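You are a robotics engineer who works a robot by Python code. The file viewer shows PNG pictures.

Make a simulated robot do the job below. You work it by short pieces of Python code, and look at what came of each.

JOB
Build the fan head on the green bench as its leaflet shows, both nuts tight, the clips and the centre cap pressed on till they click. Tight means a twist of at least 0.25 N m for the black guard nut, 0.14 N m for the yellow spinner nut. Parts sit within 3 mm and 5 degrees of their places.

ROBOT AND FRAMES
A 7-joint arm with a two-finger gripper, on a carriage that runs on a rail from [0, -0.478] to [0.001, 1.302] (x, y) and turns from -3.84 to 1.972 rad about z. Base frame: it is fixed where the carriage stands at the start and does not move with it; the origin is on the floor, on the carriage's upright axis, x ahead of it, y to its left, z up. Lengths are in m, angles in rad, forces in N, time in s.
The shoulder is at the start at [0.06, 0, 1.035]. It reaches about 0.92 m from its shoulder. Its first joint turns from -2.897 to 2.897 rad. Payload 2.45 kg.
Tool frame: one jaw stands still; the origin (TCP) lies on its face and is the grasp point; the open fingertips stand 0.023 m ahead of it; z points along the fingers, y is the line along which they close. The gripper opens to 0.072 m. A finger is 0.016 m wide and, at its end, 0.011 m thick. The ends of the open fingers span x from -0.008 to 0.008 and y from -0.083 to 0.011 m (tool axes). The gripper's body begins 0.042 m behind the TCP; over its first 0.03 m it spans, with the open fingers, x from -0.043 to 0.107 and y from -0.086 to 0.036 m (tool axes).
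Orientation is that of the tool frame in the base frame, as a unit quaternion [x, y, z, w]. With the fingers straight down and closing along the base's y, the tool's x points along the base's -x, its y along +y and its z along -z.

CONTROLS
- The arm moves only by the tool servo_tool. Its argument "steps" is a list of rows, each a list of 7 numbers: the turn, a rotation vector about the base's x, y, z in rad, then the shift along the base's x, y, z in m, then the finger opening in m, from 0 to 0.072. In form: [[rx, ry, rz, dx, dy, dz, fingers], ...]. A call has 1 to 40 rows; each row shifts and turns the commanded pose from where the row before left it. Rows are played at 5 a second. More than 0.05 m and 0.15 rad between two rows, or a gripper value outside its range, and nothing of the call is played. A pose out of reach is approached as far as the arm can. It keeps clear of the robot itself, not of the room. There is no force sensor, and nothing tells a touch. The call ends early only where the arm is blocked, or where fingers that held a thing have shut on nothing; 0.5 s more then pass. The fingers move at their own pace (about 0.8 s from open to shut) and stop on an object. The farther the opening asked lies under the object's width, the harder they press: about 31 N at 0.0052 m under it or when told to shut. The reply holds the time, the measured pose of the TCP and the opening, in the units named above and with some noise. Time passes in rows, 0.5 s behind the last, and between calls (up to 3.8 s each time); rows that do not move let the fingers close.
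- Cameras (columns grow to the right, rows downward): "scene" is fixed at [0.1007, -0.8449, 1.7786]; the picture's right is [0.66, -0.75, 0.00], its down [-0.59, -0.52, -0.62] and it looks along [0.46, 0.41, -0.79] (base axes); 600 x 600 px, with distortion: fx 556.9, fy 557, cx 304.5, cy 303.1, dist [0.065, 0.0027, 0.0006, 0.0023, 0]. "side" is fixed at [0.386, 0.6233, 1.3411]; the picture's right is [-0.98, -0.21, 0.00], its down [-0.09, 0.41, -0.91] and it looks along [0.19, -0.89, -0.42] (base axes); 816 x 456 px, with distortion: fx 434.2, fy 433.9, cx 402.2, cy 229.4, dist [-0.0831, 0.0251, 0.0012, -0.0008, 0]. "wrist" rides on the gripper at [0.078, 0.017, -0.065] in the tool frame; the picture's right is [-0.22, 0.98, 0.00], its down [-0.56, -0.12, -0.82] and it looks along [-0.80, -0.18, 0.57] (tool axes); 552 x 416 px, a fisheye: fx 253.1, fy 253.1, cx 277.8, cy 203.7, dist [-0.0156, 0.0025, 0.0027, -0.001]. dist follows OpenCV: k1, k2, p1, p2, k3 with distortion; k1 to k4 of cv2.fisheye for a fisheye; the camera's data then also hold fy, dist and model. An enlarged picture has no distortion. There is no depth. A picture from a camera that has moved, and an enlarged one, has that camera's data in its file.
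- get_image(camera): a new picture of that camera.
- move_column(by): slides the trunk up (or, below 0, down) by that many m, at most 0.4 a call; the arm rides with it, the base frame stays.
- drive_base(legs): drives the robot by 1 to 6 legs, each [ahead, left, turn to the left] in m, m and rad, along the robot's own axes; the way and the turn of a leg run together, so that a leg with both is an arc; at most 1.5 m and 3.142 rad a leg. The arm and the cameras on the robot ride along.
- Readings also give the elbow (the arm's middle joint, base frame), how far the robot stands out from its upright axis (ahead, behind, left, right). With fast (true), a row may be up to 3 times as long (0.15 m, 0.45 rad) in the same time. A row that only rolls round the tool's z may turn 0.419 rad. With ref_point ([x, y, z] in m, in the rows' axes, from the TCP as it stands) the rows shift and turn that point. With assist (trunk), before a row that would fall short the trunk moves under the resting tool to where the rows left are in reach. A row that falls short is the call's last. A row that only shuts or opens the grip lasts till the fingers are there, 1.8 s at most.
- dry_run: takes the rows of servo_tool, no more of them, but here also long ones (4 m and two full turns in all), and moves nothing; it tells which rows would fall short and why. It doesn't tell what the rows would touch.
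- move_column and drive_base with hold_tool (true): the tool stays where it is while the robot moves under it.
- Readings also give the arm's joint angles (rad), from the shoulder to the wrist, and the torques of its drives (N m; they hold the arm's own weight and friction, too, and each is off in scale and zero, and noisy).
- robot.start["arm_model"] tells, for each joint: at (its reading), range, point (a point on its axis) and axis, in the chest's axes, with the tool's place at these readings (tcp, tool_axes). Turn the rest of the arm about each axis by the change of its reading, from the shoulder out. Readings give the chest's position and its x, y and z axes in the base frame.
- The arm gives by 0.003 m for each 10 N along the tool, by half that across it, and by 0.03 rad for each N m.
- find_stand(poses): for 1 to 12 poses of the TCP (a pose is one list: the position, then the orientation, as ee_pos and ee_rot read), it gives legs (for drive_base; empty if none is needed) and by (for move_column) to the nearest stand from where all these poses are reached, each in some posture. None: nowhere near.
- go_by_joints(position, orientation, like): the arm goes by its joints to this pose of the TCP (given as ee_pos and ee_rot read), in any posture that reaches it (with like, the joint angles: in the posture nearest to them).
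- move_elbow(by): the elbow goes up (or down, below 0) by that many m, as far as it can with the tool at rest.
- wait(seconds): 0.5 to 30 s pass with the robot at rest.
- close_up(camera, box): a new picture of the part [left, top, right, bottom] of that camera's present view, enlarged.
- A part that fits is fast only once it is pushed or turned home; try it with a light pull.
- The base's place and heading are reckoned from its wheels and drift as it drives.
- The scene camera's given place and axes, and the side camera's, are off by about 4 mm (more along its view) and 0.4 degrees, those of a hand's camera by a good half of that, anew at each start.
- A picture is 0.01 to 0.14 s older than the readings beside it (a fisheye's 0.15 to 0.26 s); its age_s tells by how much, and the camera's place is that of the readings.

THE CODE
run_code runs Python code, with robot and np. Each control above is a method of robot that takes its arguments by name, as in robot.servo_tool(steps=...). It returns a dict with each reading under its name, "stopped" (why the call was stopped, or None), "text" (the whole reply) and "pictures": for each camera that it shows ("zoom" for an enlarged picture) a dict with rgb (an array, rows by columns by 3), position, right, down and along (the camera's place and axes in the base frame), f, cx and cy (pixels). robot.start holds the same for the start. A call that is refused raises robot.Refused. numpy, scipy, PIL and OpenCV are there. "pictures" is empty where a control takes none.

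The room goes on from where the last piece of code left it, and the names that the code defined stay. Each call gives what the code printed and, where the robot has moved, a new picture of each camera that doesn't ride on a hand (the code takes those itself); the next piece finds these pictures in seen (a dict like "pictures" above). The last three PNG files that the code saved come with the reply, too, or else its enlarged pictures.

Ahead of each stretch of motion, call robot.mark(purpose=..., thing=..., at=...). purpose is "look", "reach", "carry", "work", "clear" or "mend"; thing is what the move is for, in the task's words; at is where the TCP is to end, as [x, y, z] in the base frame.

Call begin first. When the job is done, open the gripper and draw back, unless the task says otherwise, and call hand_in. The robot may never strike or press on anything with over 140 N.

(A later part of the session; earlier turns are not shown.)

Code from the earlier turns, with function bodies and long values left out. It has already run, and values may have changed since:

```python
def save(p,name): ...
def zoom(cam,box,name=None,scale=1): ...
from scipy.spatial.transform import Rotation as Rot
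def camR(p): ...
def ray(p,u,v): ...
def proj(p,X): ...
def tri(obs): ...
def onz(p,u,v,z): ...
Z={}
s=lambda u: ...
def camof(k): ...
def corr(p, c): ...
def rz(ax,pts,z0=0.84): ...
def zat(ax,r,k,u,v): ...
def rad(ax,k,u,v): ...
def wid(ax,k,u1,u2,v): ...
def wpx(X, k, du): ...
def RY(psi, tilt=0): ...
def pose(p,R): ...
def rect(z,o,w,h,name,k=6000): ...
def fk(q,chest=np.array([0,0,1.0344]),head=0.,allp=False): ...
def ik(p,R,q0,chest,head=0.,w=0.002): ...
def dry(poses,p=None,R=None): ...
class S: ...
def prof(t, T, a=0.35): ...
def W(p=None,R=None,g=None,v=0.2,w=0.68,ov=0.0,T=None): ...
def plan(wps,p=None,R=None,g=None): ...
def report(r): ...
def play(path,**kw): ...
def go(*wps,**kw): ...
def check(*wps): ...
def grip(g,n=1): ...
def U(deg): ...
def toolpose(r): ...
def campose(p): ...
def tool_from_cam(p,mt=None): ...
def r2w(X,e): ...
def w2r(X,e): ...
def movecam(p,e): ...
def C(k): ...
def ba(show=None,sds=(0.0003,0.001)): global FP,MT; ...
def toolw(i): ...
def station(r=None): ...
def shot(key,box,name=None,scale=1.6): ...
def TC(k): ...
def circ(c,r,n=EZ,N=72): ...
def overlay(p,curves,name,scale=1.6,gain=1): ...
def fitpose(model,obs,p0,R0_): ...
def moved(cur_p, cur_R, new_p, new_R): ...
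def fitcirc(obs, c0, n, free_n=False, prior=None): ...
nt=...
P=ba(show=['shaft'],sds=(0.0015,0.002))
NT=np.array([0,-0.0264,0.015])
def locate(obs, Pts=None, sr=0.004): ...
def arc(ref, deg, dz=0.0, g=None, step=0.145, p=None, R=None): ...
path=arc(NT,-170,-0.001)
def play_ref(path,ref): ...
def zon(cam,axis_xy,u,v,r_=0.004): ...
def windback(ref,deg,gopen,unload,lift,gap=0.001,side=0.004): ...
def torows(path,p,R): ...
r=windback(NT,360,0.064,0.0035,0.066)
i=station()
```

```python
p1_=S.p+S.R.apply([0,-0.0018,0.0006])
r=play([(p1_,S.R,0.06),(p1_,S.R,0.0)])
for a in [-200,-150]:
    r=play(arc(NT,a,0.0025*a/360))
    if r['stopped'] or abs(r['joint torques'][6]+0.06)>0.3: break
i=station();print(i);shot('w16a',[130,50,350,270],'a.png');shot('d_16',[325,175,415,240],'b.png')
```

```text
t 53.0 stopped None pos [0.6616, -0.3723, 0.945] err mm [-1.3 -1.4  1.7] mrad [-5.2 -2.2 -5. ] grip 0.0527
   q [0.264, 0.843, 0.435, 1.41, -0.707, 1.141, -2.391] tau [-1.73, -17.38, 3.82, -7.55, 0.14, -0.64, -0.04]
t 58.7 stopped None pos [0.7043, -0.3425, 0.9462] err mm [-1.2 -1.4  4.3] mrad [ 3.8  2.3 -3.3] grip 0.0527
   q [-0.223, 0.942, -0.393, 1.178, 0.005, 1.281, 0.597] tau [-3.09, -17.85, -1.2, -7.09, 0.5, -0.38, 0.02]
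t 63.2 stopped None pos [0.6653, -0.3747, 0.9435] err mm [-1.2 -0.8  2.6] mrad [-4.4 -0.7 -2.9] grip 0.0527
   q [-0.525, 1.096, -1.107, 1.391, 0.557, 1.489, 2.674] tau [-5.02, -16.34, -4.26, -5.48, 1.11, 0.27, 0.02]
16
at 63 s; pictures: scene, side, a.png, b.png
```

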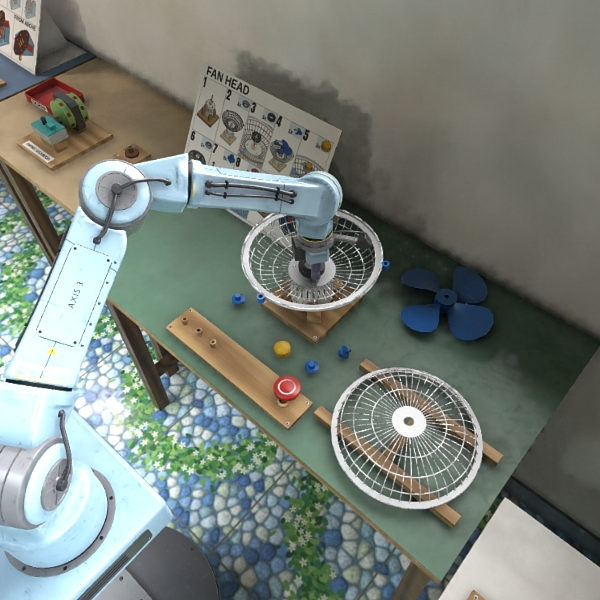

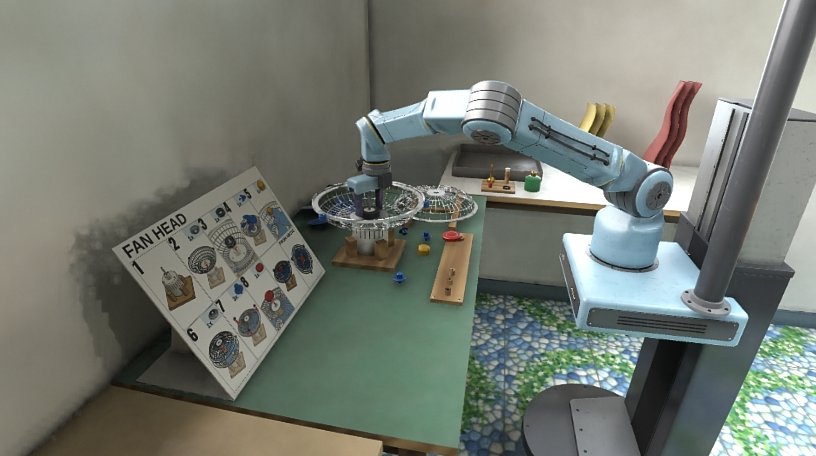

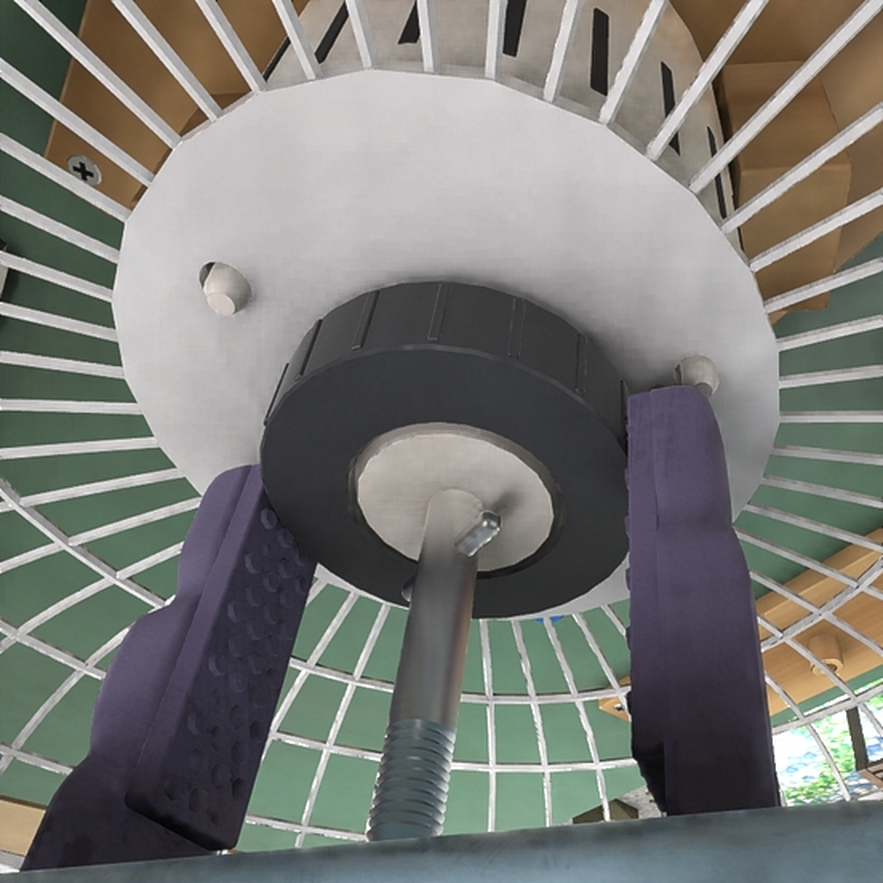

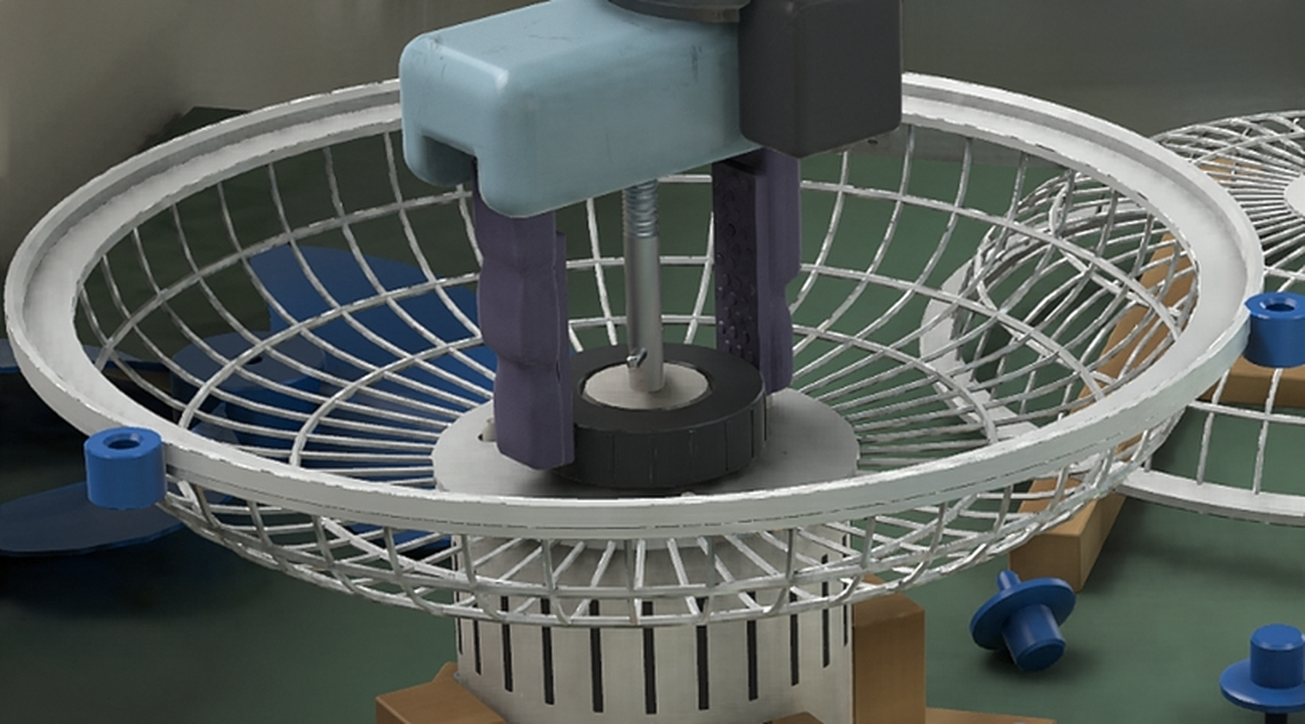

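```python
r=windback(NT,360,0.064,0.0008,0.066,gap=0.0)
i=station();print(i);shot('w17a',[130,50,350,270]);shot('d_17',[325,175,415,240],'b.png')
overlay(TC('w17a'),[circ(nt,0.0158),circ(nt,0.0265)],'a.png')
for k in ['d_12','d_13','d_14','d_15','d_16','d_17']:
    im=Z[k]['rgb'].astype(float).mean(2);u=int(s(665));col=im[280:315,u-2:u+3].mean(1);print(k,np.round(col).astype(int))
```

```text
32 rows
t 70.2 stopped None pos [0.6632, -0.3748, 0.9404] err mm [-3.3 -0.9 -1.3] mrad [-3.1 -3.2 -4.8] grip 0.0635
   q [0.271, 0.857, 0.44, 1.4, -0.717, 1.141, -2.564] tau [-3.63, -18.52, 4.5, -8.49, 0.26, -0.74, -0.12]
17
d_12 [ 39  38  39  39  39  39  39  39  39  40  38  38  38  33  67  75  25  25  40  41  39  40  41  43  46  49  55  62  68  71  61 126 239 244 235]
d_13 [ 35  34  35  34  34  34  34  34  33  34  32  32  32  32  31  37  32  23  34  38  36  37  37  38  39  40  44  46  49  51  39  99 214 232 220]
d_14 [ 32  31  32  32  31  31  31  31  31  32  31  31  31  32  31  32  32  31  32  34  34  33  35  35  35  36  39  42  44  44  31 110 245 244 234]
d_15 [ 41  40  40  40  40  40  40  40  40  40  40  40  39  40  40  39  39  39  37  33  34  32  32  34  36  39  42  46  48  49  40 116 244 244 234]
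d_16 [ 37  36  37  36  36  36  36  35  36  36  36  36  35  36  36  35  35  34  34  34  34  33  32  35  32  19  22  26  29  29  19 105 244 233 224]
d_17 [ 38  38  38  37  38  38  38  38  38  38  37  38  38  37  37  37  37  37  36  36  36  35  32  34  32  19  23  30  34  33  22 106 249 244 236]
at 70 s; pictures: scene, side, b.png, a.png
```

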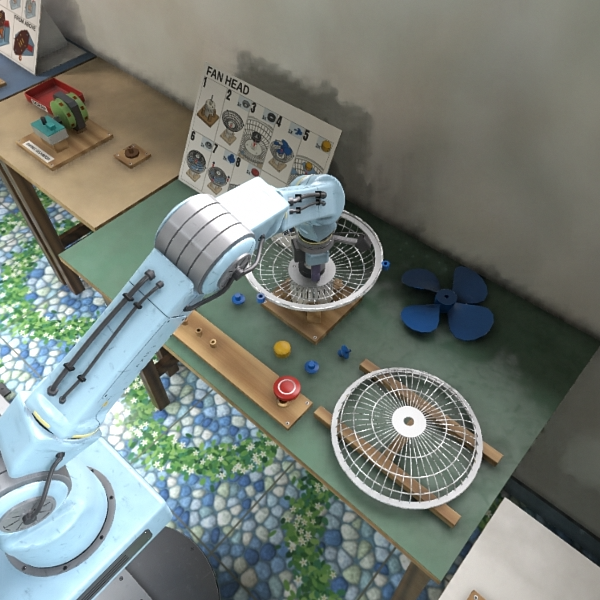

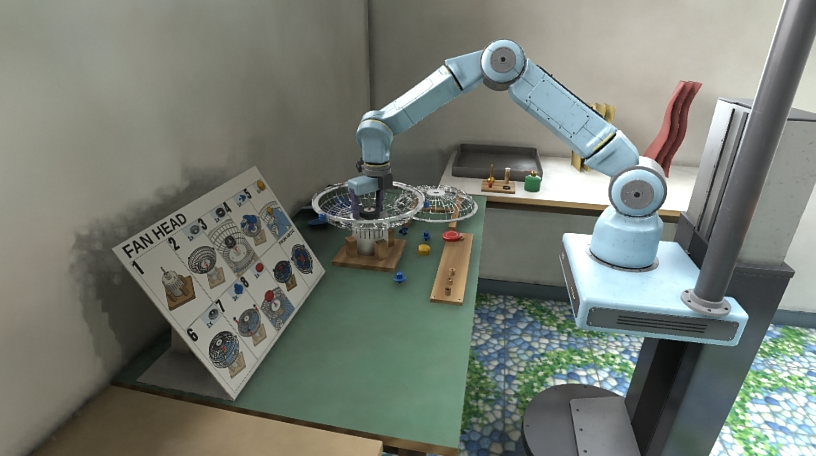

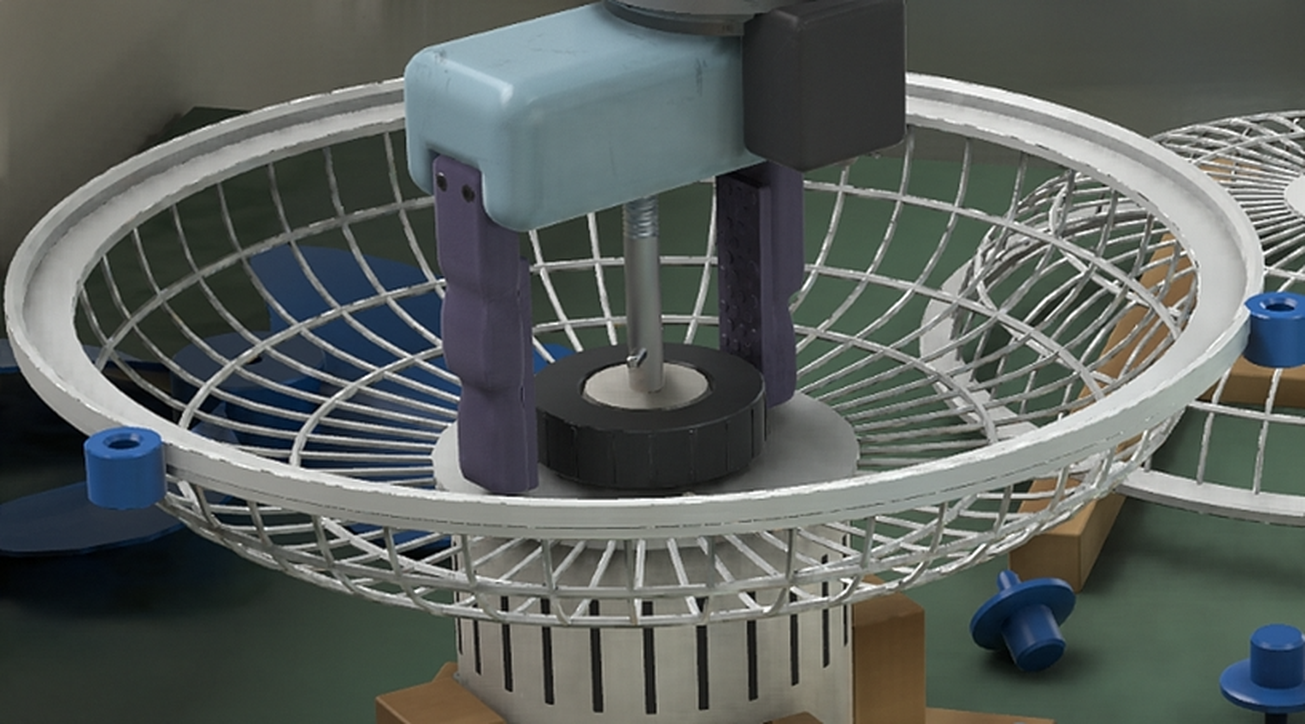

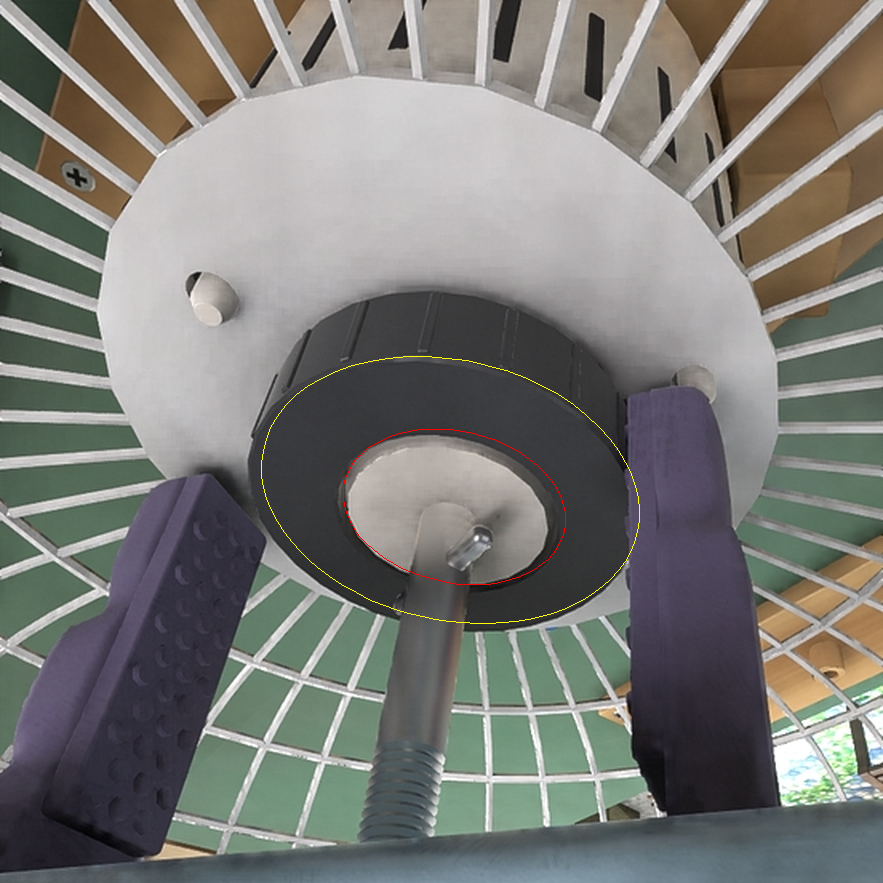

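```python
p1_=S.p+[-0.0005,-0.001,0.0018]
r=play([(p1_,S.R,0.064),(p1_,S.R,0.06),(p1_,S.R,0.0)])
tot=0
for a in [-90,-45,-45,-45,-45,-45]:
    r=play(arc(NT,a,0.0022*a/360));tot+=a
    er=(Rot.from_quat(r['ee_rot'])*S.R.inv()).as_rotvec()[2]
    if r['stopped'] or abs(r['joint torques'][6]+0.06)>0.22 or er>0.008: break
print(tot)
i=station();print(i);shot('w18a',[130,50,350,270],'a.png');shot('d_18',[325,175,415,240],'b.png')
```

```text
t 71.6 stopped None pos [0.6639, -0.3741, 0.9417] err mm [-2.1  0.8 -1.8] mrad [-6.9 -2.  -0.4] grip 0.0522
   q [0.271, 0.853, 0.442, 1.401, -0.717, 1.138, -2.564] tau [-2.01, -18.73, 4.17, -7.35, 0.35, 0.26, -0.15]
t 74.5 stopped None pos [0.6584, -0.3377, 0.9418] err mm [-1.1  0.4 -1.1] mrad [-0.9  1.8 -1.3] grip 0.0528
   q [0.014, 0.806, 0.096, 1.421, -0.382, 1.08, -1.136] tau [-1.5, -20.73, 1.31, -9.21, 0.17, 0.33, -0.02]
t 76.3 stopped None pos [0.6756, -0.3269, 0.9406] err mm [-0.9  0.4 -2.1] mrad [ 1.5  6.2 -2.3] grip 0.0528
   q [-0.11, 0.848, -0.096, 1.332, -0.223, 1.14, -0.482] tau [-2.94, -20.97, 0.24, -9.79, 0.28, 0.24, -0.02]
t 78.1 stopped None pos [0.6956, -0.3319, 0.9408] err mm [-0.6 -0.3 -1.6] mrad [3.1 3.2 5.3] grip 0.0528
   q [-0.197, 0.911, -0.29, 1.23, -0.07, 1.223, 0.15] tau [-3.12, -21.75, -1.35, -9.71, 0.44, 0.29, 0.22]
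-180
18
at 78 s; pictures: scene, side, a.png, b.png
```

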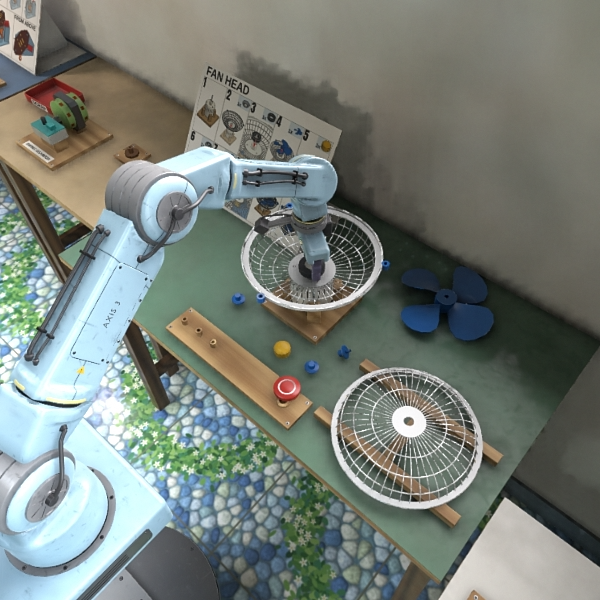

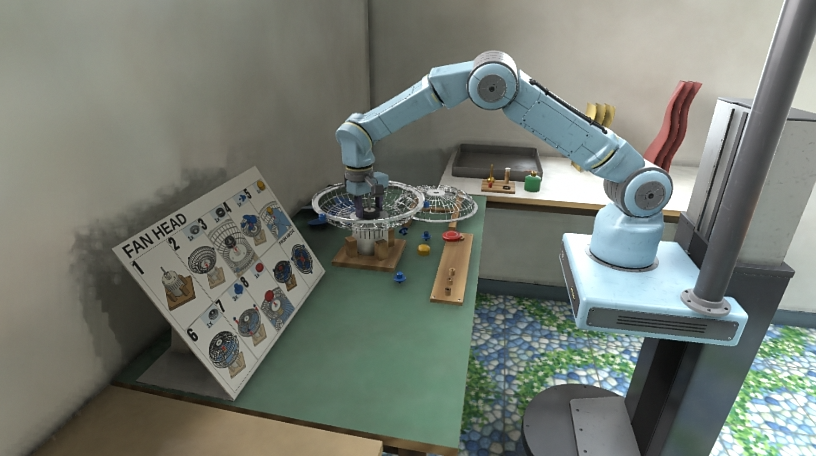

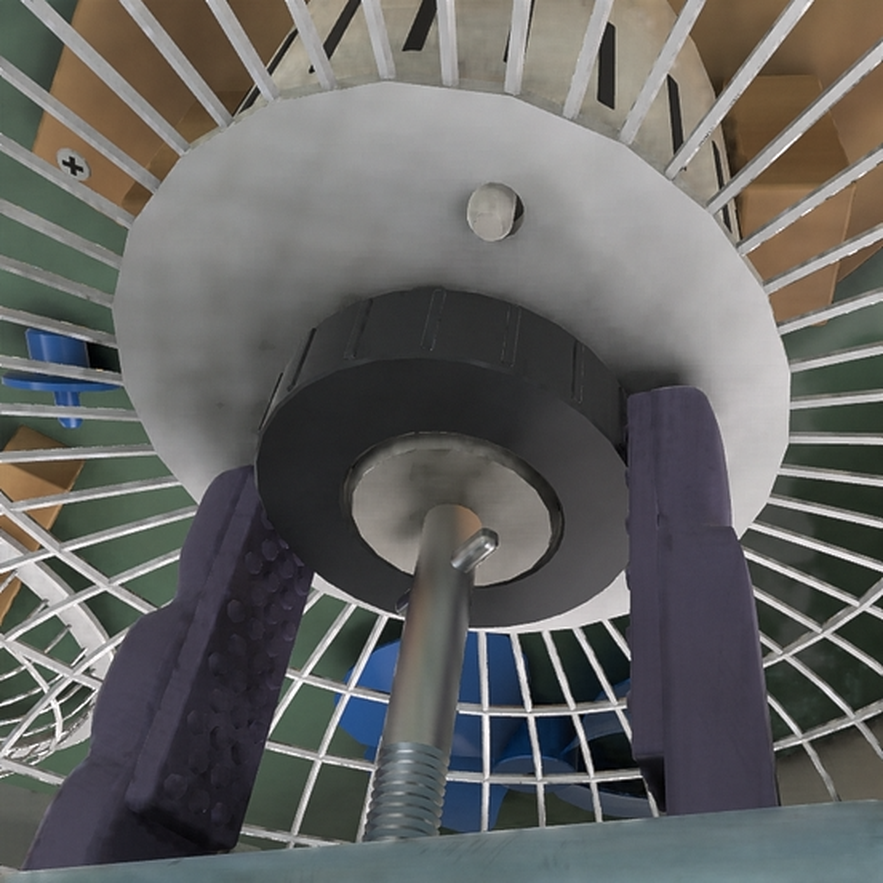

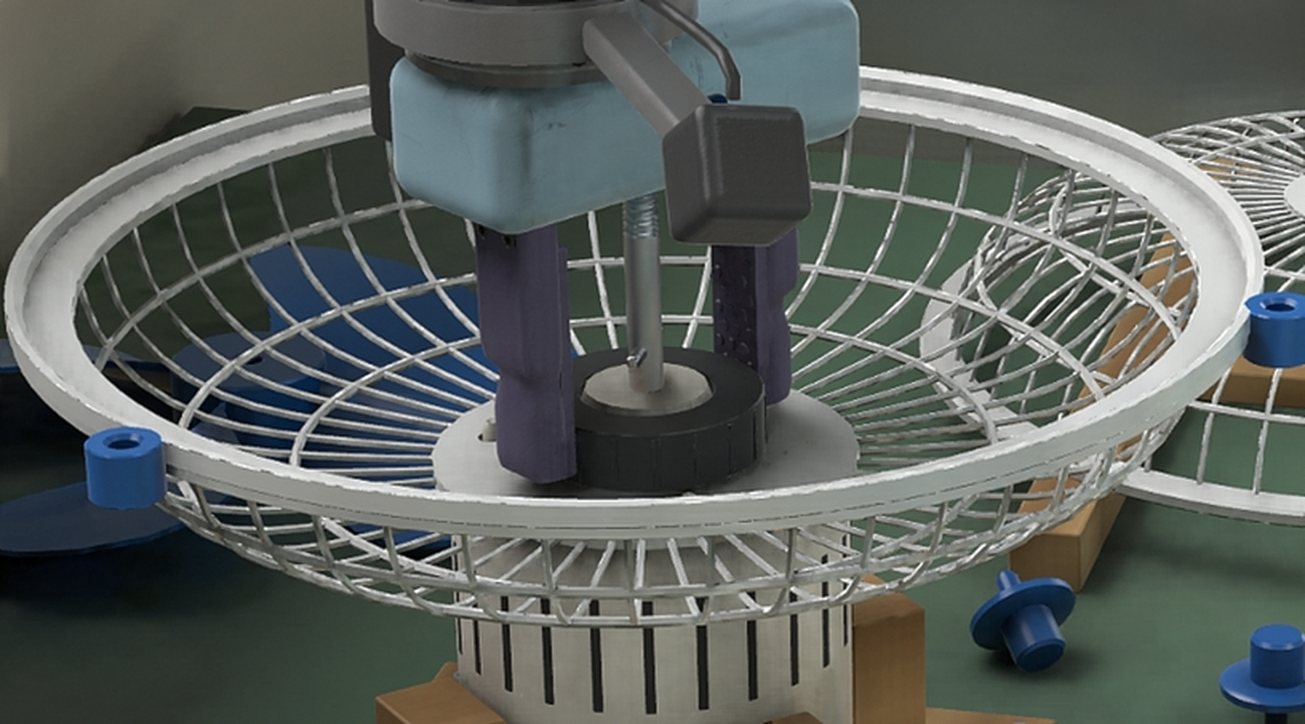

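```python
for j in range(4):
    r=play(arc(NT,-10,-0.0004))
    if r['stopped'] or r['joint torques'][6]+0.06>0.55: break
i=station();print(i);shot('w19a',[130,50,350,270],'a.png')
shot('s_bl',[398,253,498,353]);shot('d_bl',[285,185,385,245])
overlay(C('s_bl'),[circ(P['hub'],0.022)]+[[P['hub']+U(a)*0.022,P['hub']+U(a)*0.1] for a in [0,90,180,270]],'b.png',gain=1.8)
```

```text
t 79.1 stopped None pos [0.6995, -0.3345, 0.9409] err mm [-0.3  0.1 -1.1] mrad [ 0.8  1.8 -5. ] grip 0.0528
   q [-0.213, 0.925, -0.337, 1.211, -0.033, 1.243, 0.3] tau [-3.61, -21.81, -1.42, -10.54, 0.54, 0.26, 0.04]
t 79.9 stopped None pos [0.7006, -0.3384, 0.9396] err mm [-2.1 -0.3 -2. ] mrad [1.8 3.5 4. ] grip 0.0528
   q [-0.225, 0.939, -0.379, 1.196, -0.002, 1.26, 0.435] tau [-4.09, -21.07, -1.48, -10.35, 0.63, 0.05, 0.03]
t 80.8 stopped None pos [0.704, -0.341, 0.9415] err mm [-1.   1.1  0.3] mrad [2.8 0.6 1.2] grip 0.0528
   q [-0.237, 0.951, -0.424, 1.183, 0.035, 1.278, 0.576] tau [-4.43, -21.36, -1.93, -9.72, 0.66, 0.11, 0.04]
t 81.7 stopped None pos [0.7048, -0.3458, 0.9408] err mm [-1.8  0.6  0. ] mrad [2.8 0.4 4.8] grip 0.0525
   q [-0.251, 0.962, -0.466, 1.178, 0.07, 1.292, 0.714] tau [-5.38, -21.37, -1.77, -10.05, 0.77, 0.63, 0.14]
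19
at 82 s; pictures: scene, side, a.png, b.png
```

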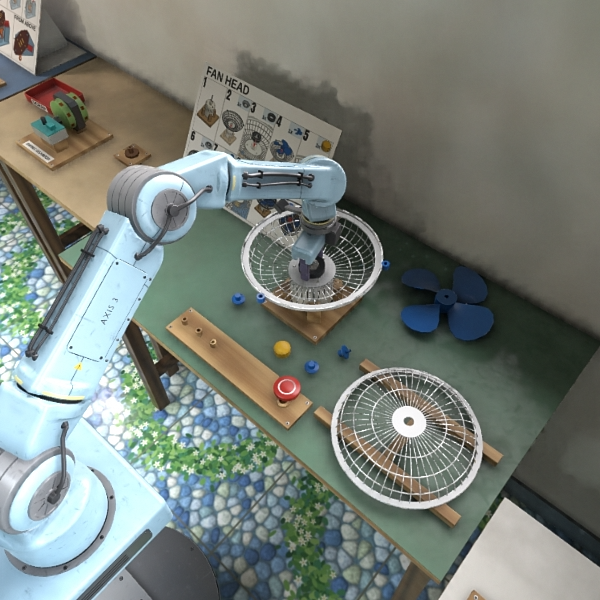

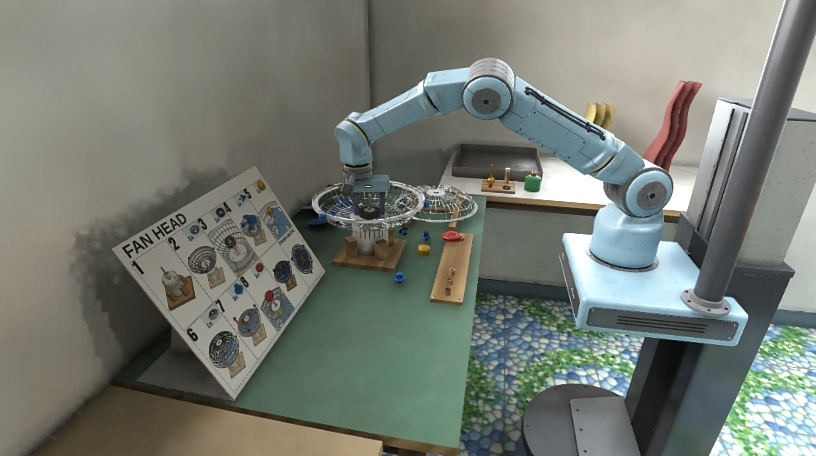

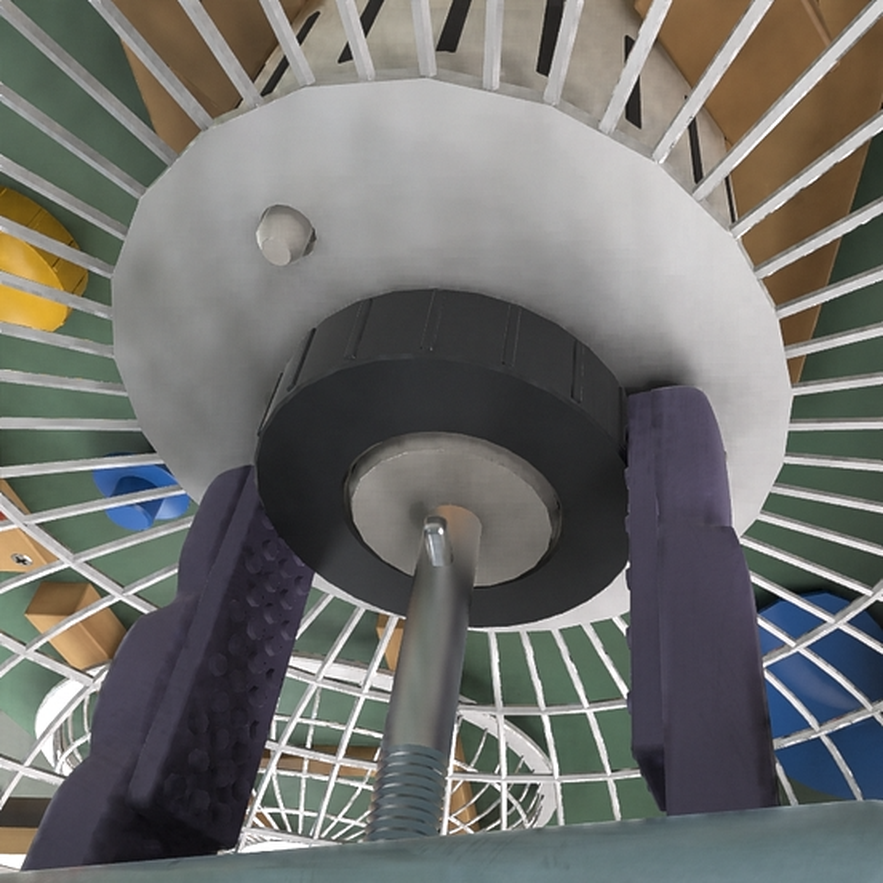

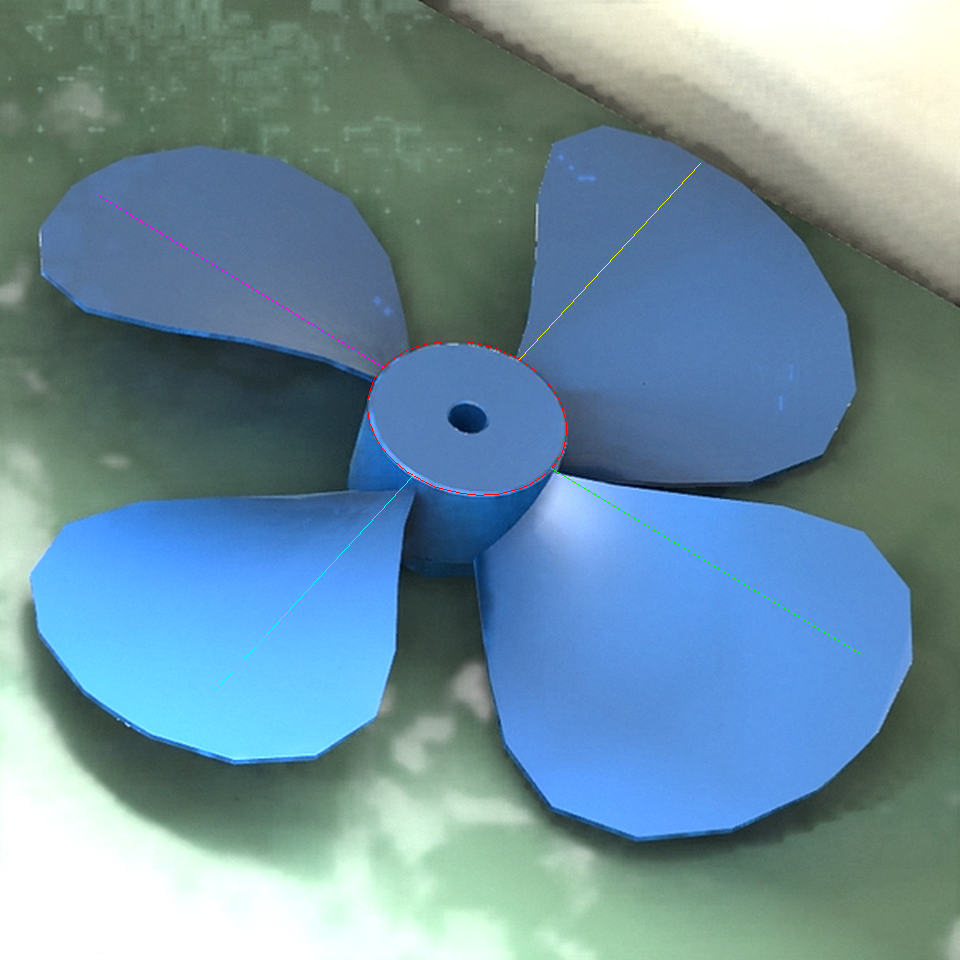

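```python
def greg(q):
    pos,Rt,pts,axs=fk(np.array(q),allp=True);G=np.array([0,0,9.81]);A=np.zeros((7,15))
    for j in range(7):
        f=lambda v: axs[j]@np.cross(v,G)
        if j<3: A[j,0]=f(pts[3]-pts[j])
        if j<4: A[j,1]=f(pts[4]-pts[j])
        if j<5: A[j,2]=f(pts[5]-pts[j])
        A[j,3]=f(Rt[:,2]);A[j,4]=f(Rt[:,0]);A[j,5]=f(Rt[:,1])
        if j<5: A[j,6]=f(axs[5])
        if j<3: A[j,7]=f(axs[2])
        A[j,8+j]=1
    return A
FREE=[robot.start]+[r_ for r_ in S.log if r_['time'] in (3.9,5.5,6.3,19.2,20.5,23.3,24.8,26.0,29.5,31.5,32.6,51.9)]
def fitgrav():
    global GP
    A=np.vstack([greg(r_['joint angles']) for r_ in FREE]);b=np.concatenate([r_['joint torques'] for r_ in FREE]);w=np.tile(1/SG,len(FREE))
    GP=np.linalg.lstsq(np.vstack([A*w[:,None],np.eye(15)*0.3]),np.r_[b*w,np.zeros(15)],rcond=None)[0];print(GP,'rms',np.sqrt(((A@GP-b).reshape(-1,7)**2).mean(0)))
SG=np.array([.35,.35,.2,.25,.05,.06,.04]);fitgrav()
def wrench(r,ref):
    q=np.array(r['joint angles']);pos,Rt,pts,axs=fk(q,allp=True);c=pos+Rt@ref
    J=np.c_[np.cross(axs,c-pts),axs];t=np.array(r['joint torques'])-greg(q)@GP
    return np.linalg.lstsq(np.vstack([J/SG[:,None],np.diag([.01,.01,.01,1,1,.1])]),np.r_[t/SG,np.zeros(6)],rcond=None)[0]
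for r_ in S.log:
    if r_['time']>29: print(r_['time'],np.round(wrench(r_,NT),2))
```

```text
[ 4.4351 -1.2455  2.8004  0.1789 -0.0005 -0.0195 -0.0008 -0.55   -0.5242  2.1397 -0.0188 -0.924  -0.0549 -0.1134 -0.05  ] rms [0.3085 0.5275 0.1499 0.3635 0.0299 0.0624 0.0452]
29.5 [ 1.67 -0.48  0.06  0.18  0.37  0.04]
31.5 [ 1.32 -0.   -0.52  0.03  0.13 -0.01]
32.6 [ 1.13  0.03 -0.67  0.04  0.15  0.06]
33.3 [ 1.97  1.66 -0.28 -0.29  0.3  -0.02]
33.9 [-0.82  3.81 -8.52  0.21 -0.8  -0.09]
38.4 [-1.06  2.55 -5.78  0.14 -0.33  0.17]
43.3 [ 0.22  2.52 -3.63 -0.03  0.74  0.05]
45.1 [-4.38  3.64 -3.65 -0.28 -0.43 -0.1 ]
51.9 [ 5.13  0.11 -0.42 -0.08  1.13  0.17]
53.0 [ 4.38  2.05 -2.71 -0.06  0.31  0.03]
58.7 [ 0.86  3.66 -5.11 -0.23 -0.57  0.  ]
63.2 [-2.18  7.63 -5.51 -0.63 -1.22 -0.23]
70.2 [ 7.84  3.89 -0.95 -0.28  0.92  0.17]
71.6 [ 3.26  2.12  1.12 -0.13  1.24  0.13]
74.5 [ 5.85  1.73  4.45  0.06  1.84 -0.17]
76.3 [ 8.08  3.57  3.77 -0.05  1.89 -0.26]
78.1 [ 6.63  3.97  3.67 -0.13  1.25 -0.36]
79.1 [10.54  4.46  4.17 -0.04  1.91 -0.21]
79.9 [10.58  5.    2.43 -0.16  1.6  -0.14]
80.8 [ 6.64  5.06  2.44 -0.2   0.84 -0.05]
81.7 [ 8.91  6.66  3.7  -0.36  1.73 -0.09]
at 82 s; pictures: none, as the robot has not moved
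```

```python
tot=-220
for j in range(6):
    r=play(arc(NT,-20,-0.0003,p=S.p+(np.array([-0.0007,-0.0012,-0.0005]) if j==0 else 0)));tot-=20
    w_=wrench(r,NT);print('   ',tot,np.round(w_,2))
    if r['stopped'] or r['joint torques'][6]+0.06>0.4: break
i=station();print(i);shot('w20a',[130,50,350,270],'a.png');shot('d_20',[325,175,415,240],'b.png')
```

```text
t 83.2 stopped None pos [0.706, -0.3538, 0.9395] err mm [-0.7  3.  -0.5] mrad [ 4.2 -1.6 -4.7] grip 0.0525
   q [-0.278, 0.979, -0.555, 1.178, 0.148, 1.314, 1.002] tau [0.57, -19.59, -3.82, -6.14, -0.01, -0.76, 0.01]
    -240 [-4.06 -0.94 -3.56 -0.02 -1.69 -0.09]
t 84.5 stopped None pos [0.7042, -0.3627, 0.9399] err mm [-0.1  2.9  0.2] mrad [ 7.7 -4.6 -7.3] grip 0.0525
   q [-0.318, 1.005, -0.674, 1.19, 0.244, 1.349, 1.264] tau [0.59, -18.09, -4.9, -4.64, -0.5, 0.26, -0.09]
    -260 [-4.36 -1.8  -2.64  0.11 -0.16 -0.05]
t 85.7 stopped None pos [0.6992, -0.3701, 0.9401] err mm [0.1 3.  0.7] mrad [ 7.5 -7.7 13.9] grip 0.0525
   q [-0.349, 1.018, -0.759, 1.223, 0.318, 1.361, 1.525] tau [0.49, -18.09, -4.6, -3.09, -0.55, 1.12, 0.33]
    -280 [-8.95 -0.15 -1.97 -0.   -0.11 -0.54]
t 87.0 stopped None pos [0.6895, -0.3768, 0.9403] err mm [-2.1  1.6  1.2] mrad [ 4.8 -3.   1.2] grip 0.0514
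   q [-0.389, 1.035, -0.853, 1.265, 0.386, 1.391, 1.808] tau [-1.08, -17.74, -5.05, -5.98, 0.19, 0.0, 0.18]
    -300 [ 1.77  1.33 -2.87 -0.24  0.15 -0.17]
t 88.2 stopped None pos [0.6809, -0.3787, 0.94] err mm [-1.8  2.1  1.2] mrad [ 6.2 -3.7  2.8] grip 0.0514
   q [-0.433, 1.052, -0.944, 1.312, 0.457, 1.417, 2.084] tau [1.06, -17.21, -6.23, -5.16, -0.07, -0.14, 0.06]
    -320 [ 2.53 -2.04 -3.15  0.22  0.45 -0.04]
t 89.4 stopped None pos [0.6719, -0.3769, 0.9401] err mm [-1.7  3.1  1.6] mrad [ 1.5 -4.2  3.2] grip 0.0514
   q [-0.483, 1.077, -1.037, 1.361, 0.525, 1.45, 2.363] tau [-1.04, -17.18, -6.29, -3.65, -0.23, 0.04, -0.04]
    -340 [-6.33  1.15 -2.84 -0.32 -0.88 -0.18]
20
at 89 s; pictures: scene, side, a.png, b.png
```

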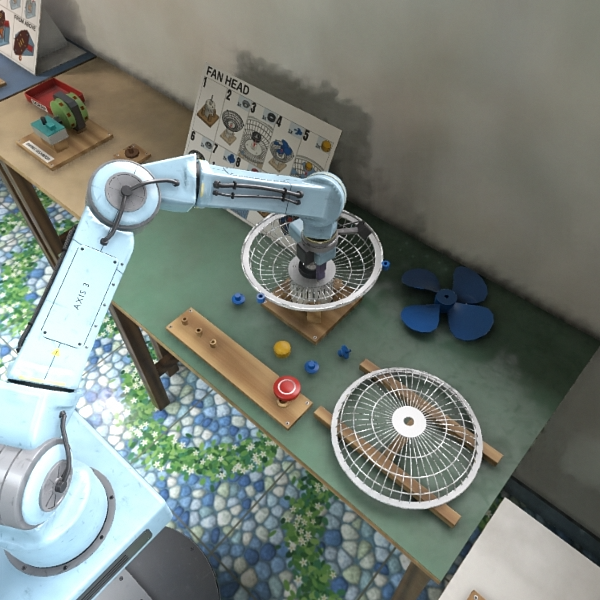

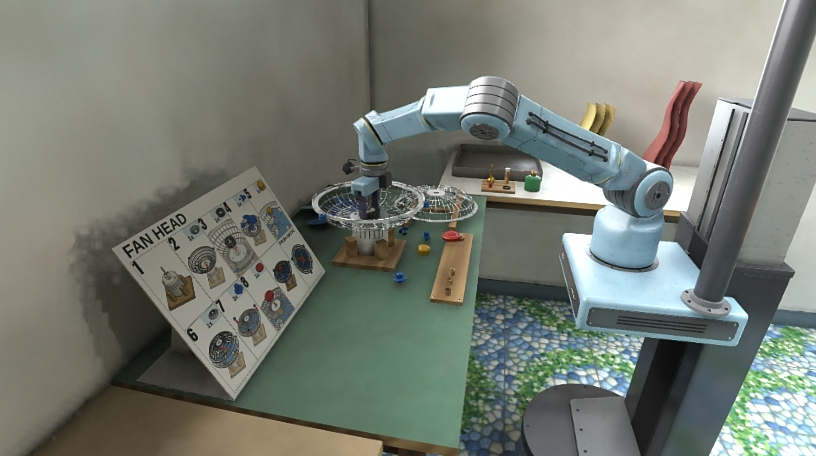

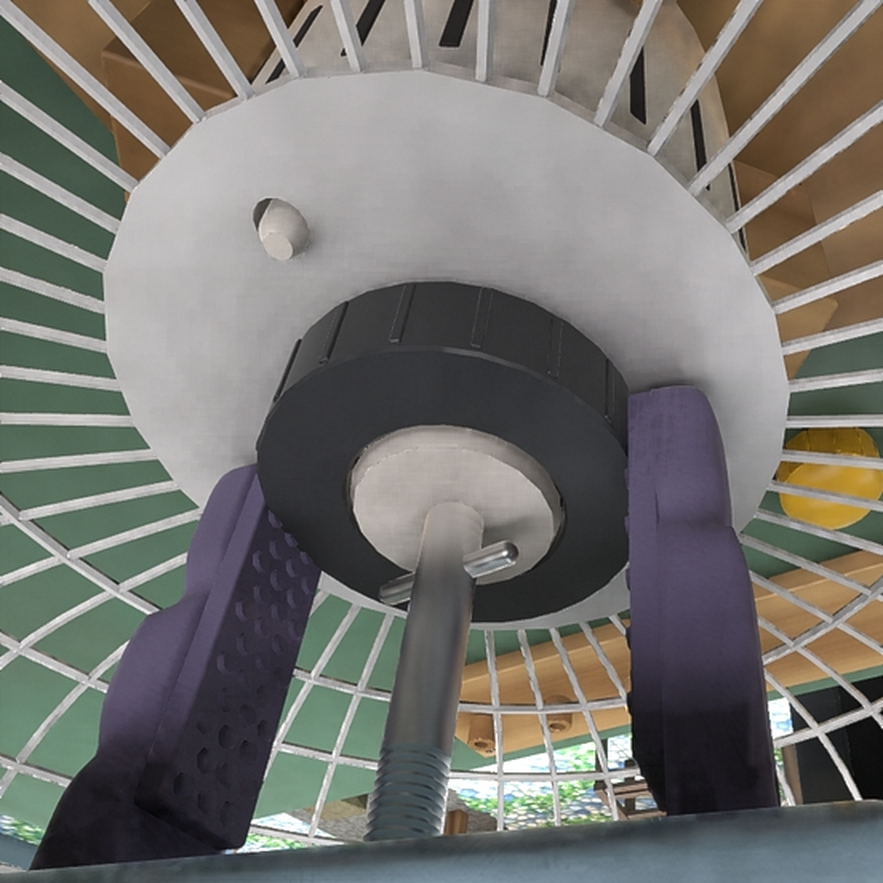

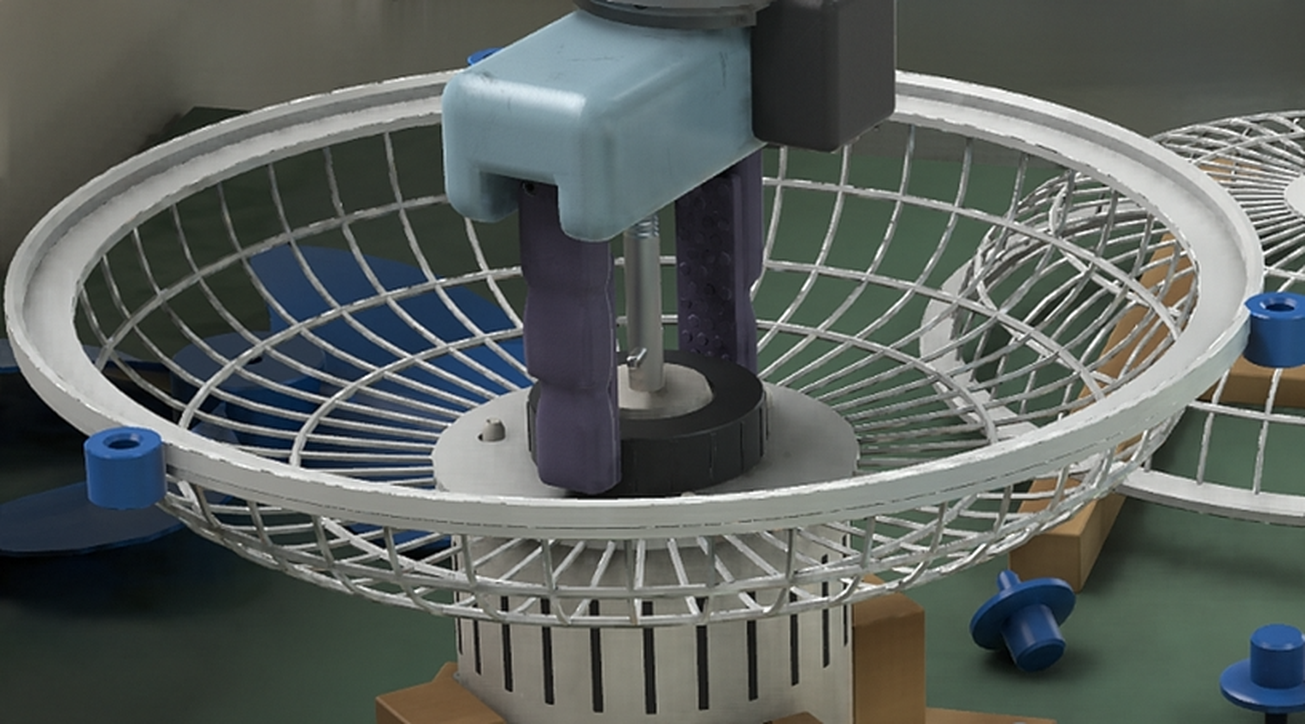

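```python
shot('w20b',[190,95,300,175],'a.png')
r=play(arc(NT,-6,0));print(np.round(wrench(r,NT),2))
i=station();print(i);shot('w21b',[190,95,300,175]);
overlay(TC('w20b'),[],'a.png',gain=2);overlay(TC('w21b'),[],'b.png',gain=2)
```

```text
t 90.3 stopped None pos [0.672, -0.3771, 0.9403] err mm [1.1 2.  1.8] mrad [ -6.8 -15.   31. ] grip 0.0514
   q [-0.499, 1.086, -1.063, 1.374, 0.548, 1.443, 2.428] tau [-0.79, -15.63, -5.33, 0.02, -0.7, 2.32, 1.03]
[-14.15   2.67  -2.68   0.23   0.2   -1.45]
21
at 90 s; pictures: scene, side, a.png, b.png
```

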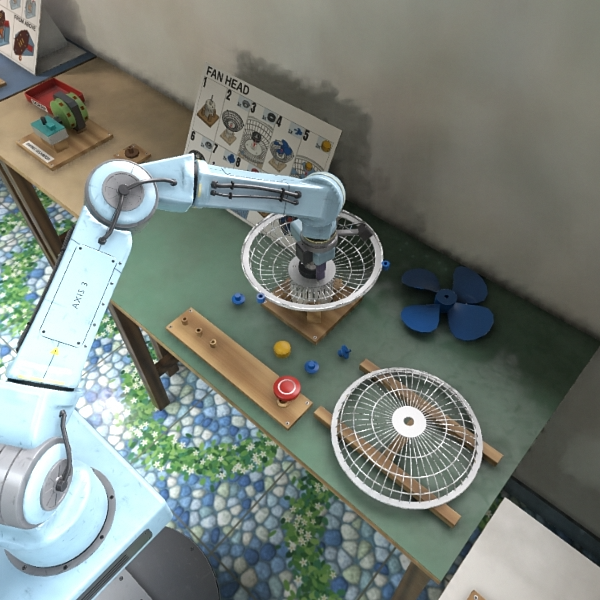

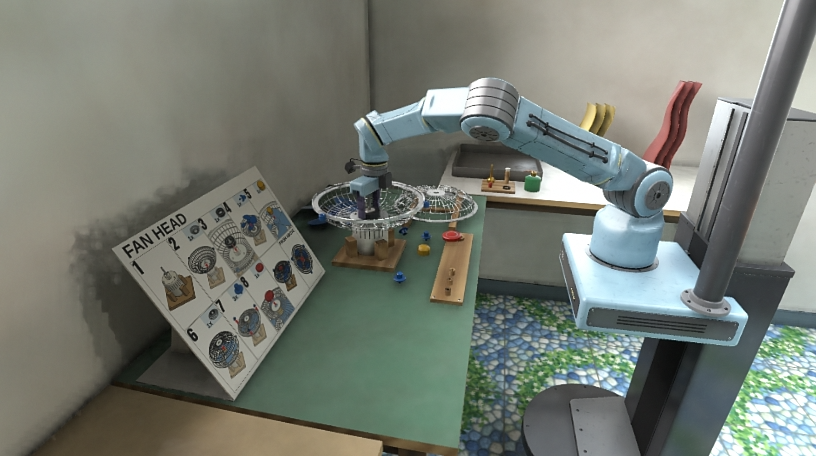

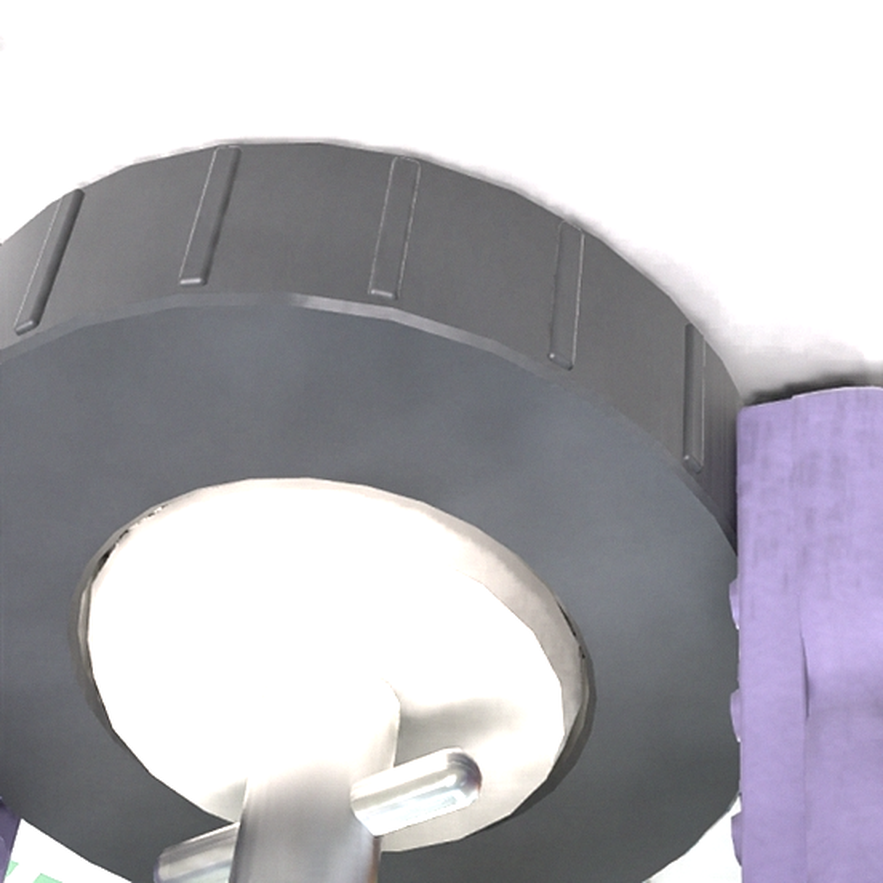

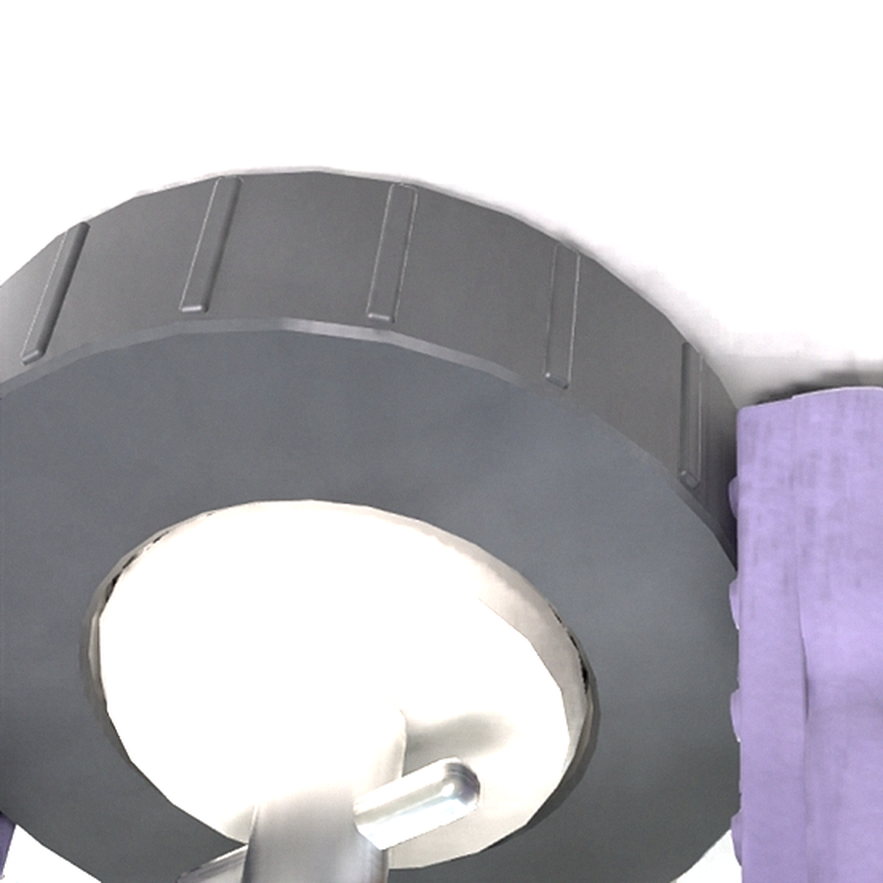

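```python
c=S.p+S.R.apply(NT)+[0,0.0008,0]
robot.mark(purpose='mend',thing='black guard nut',at=(c+[0,0,0.0045]-RY(-111).apply(NT)).tolist())
N2=np.array([0,-0.031,0.015]);Rb=Rot.from_euler('z',6,degrees=True)*S.R
path=[(c+[0,0,0.001]-Rb.apply(NT),Rb,0.0),(c+[0,0,0.001]-Rb.apply(NT),Rb,0.063),(c+[0,0,0.008]-Rb.apply((NT+N2)/2),Rb,0.063),(c+[0,0,0.014]-Rb.apply(N2),Rb,0.063)]
path+=arc(N2,84,0,0.063,p=path[-1][0],R=Rb);Re=path[-1][1]
path+=[(c+[0,0,0.009]-Re.apply(N2),Re,0.063),(c+[0,0,0.0045]-Re.apply((NT+N2)/2),Re,0.063),(c+[0,0,0.0045]-Re.apply(NT-[0,0.0006,0]),Re,0.063)]
r=play(path);print(np.round(wrench(r,NT),2))
i=station();print(i);shot('w22a',[130,50,350,270]);shot('d_22',[325,175,415,240],'b.png')
overlay(TC('w22a'),[circ([0,-0.027,0.018],0.0158),circ([0,-0.027,0.018],0.0265)],'a.png')
```

```text
t 94.7 stopped None pos [0.7055, -0.3615, 0.9427] err mm [-0.1  1.8 -0.3] mrad [ 0.6 -4.4  1.1] grip 0.0632
   q [-0.3, 0.991, -0.628, 1.183, 0.199, 1.337, 1.222] tau [-0.33, -19.25, -4.04, -7.37, -0.07, 0.18, -0.01]
[ 5.18  0.06 -0.38  0.02  1.19  0.02]
22
at 95 s; pictures: scene, side, b.png, a.png
```

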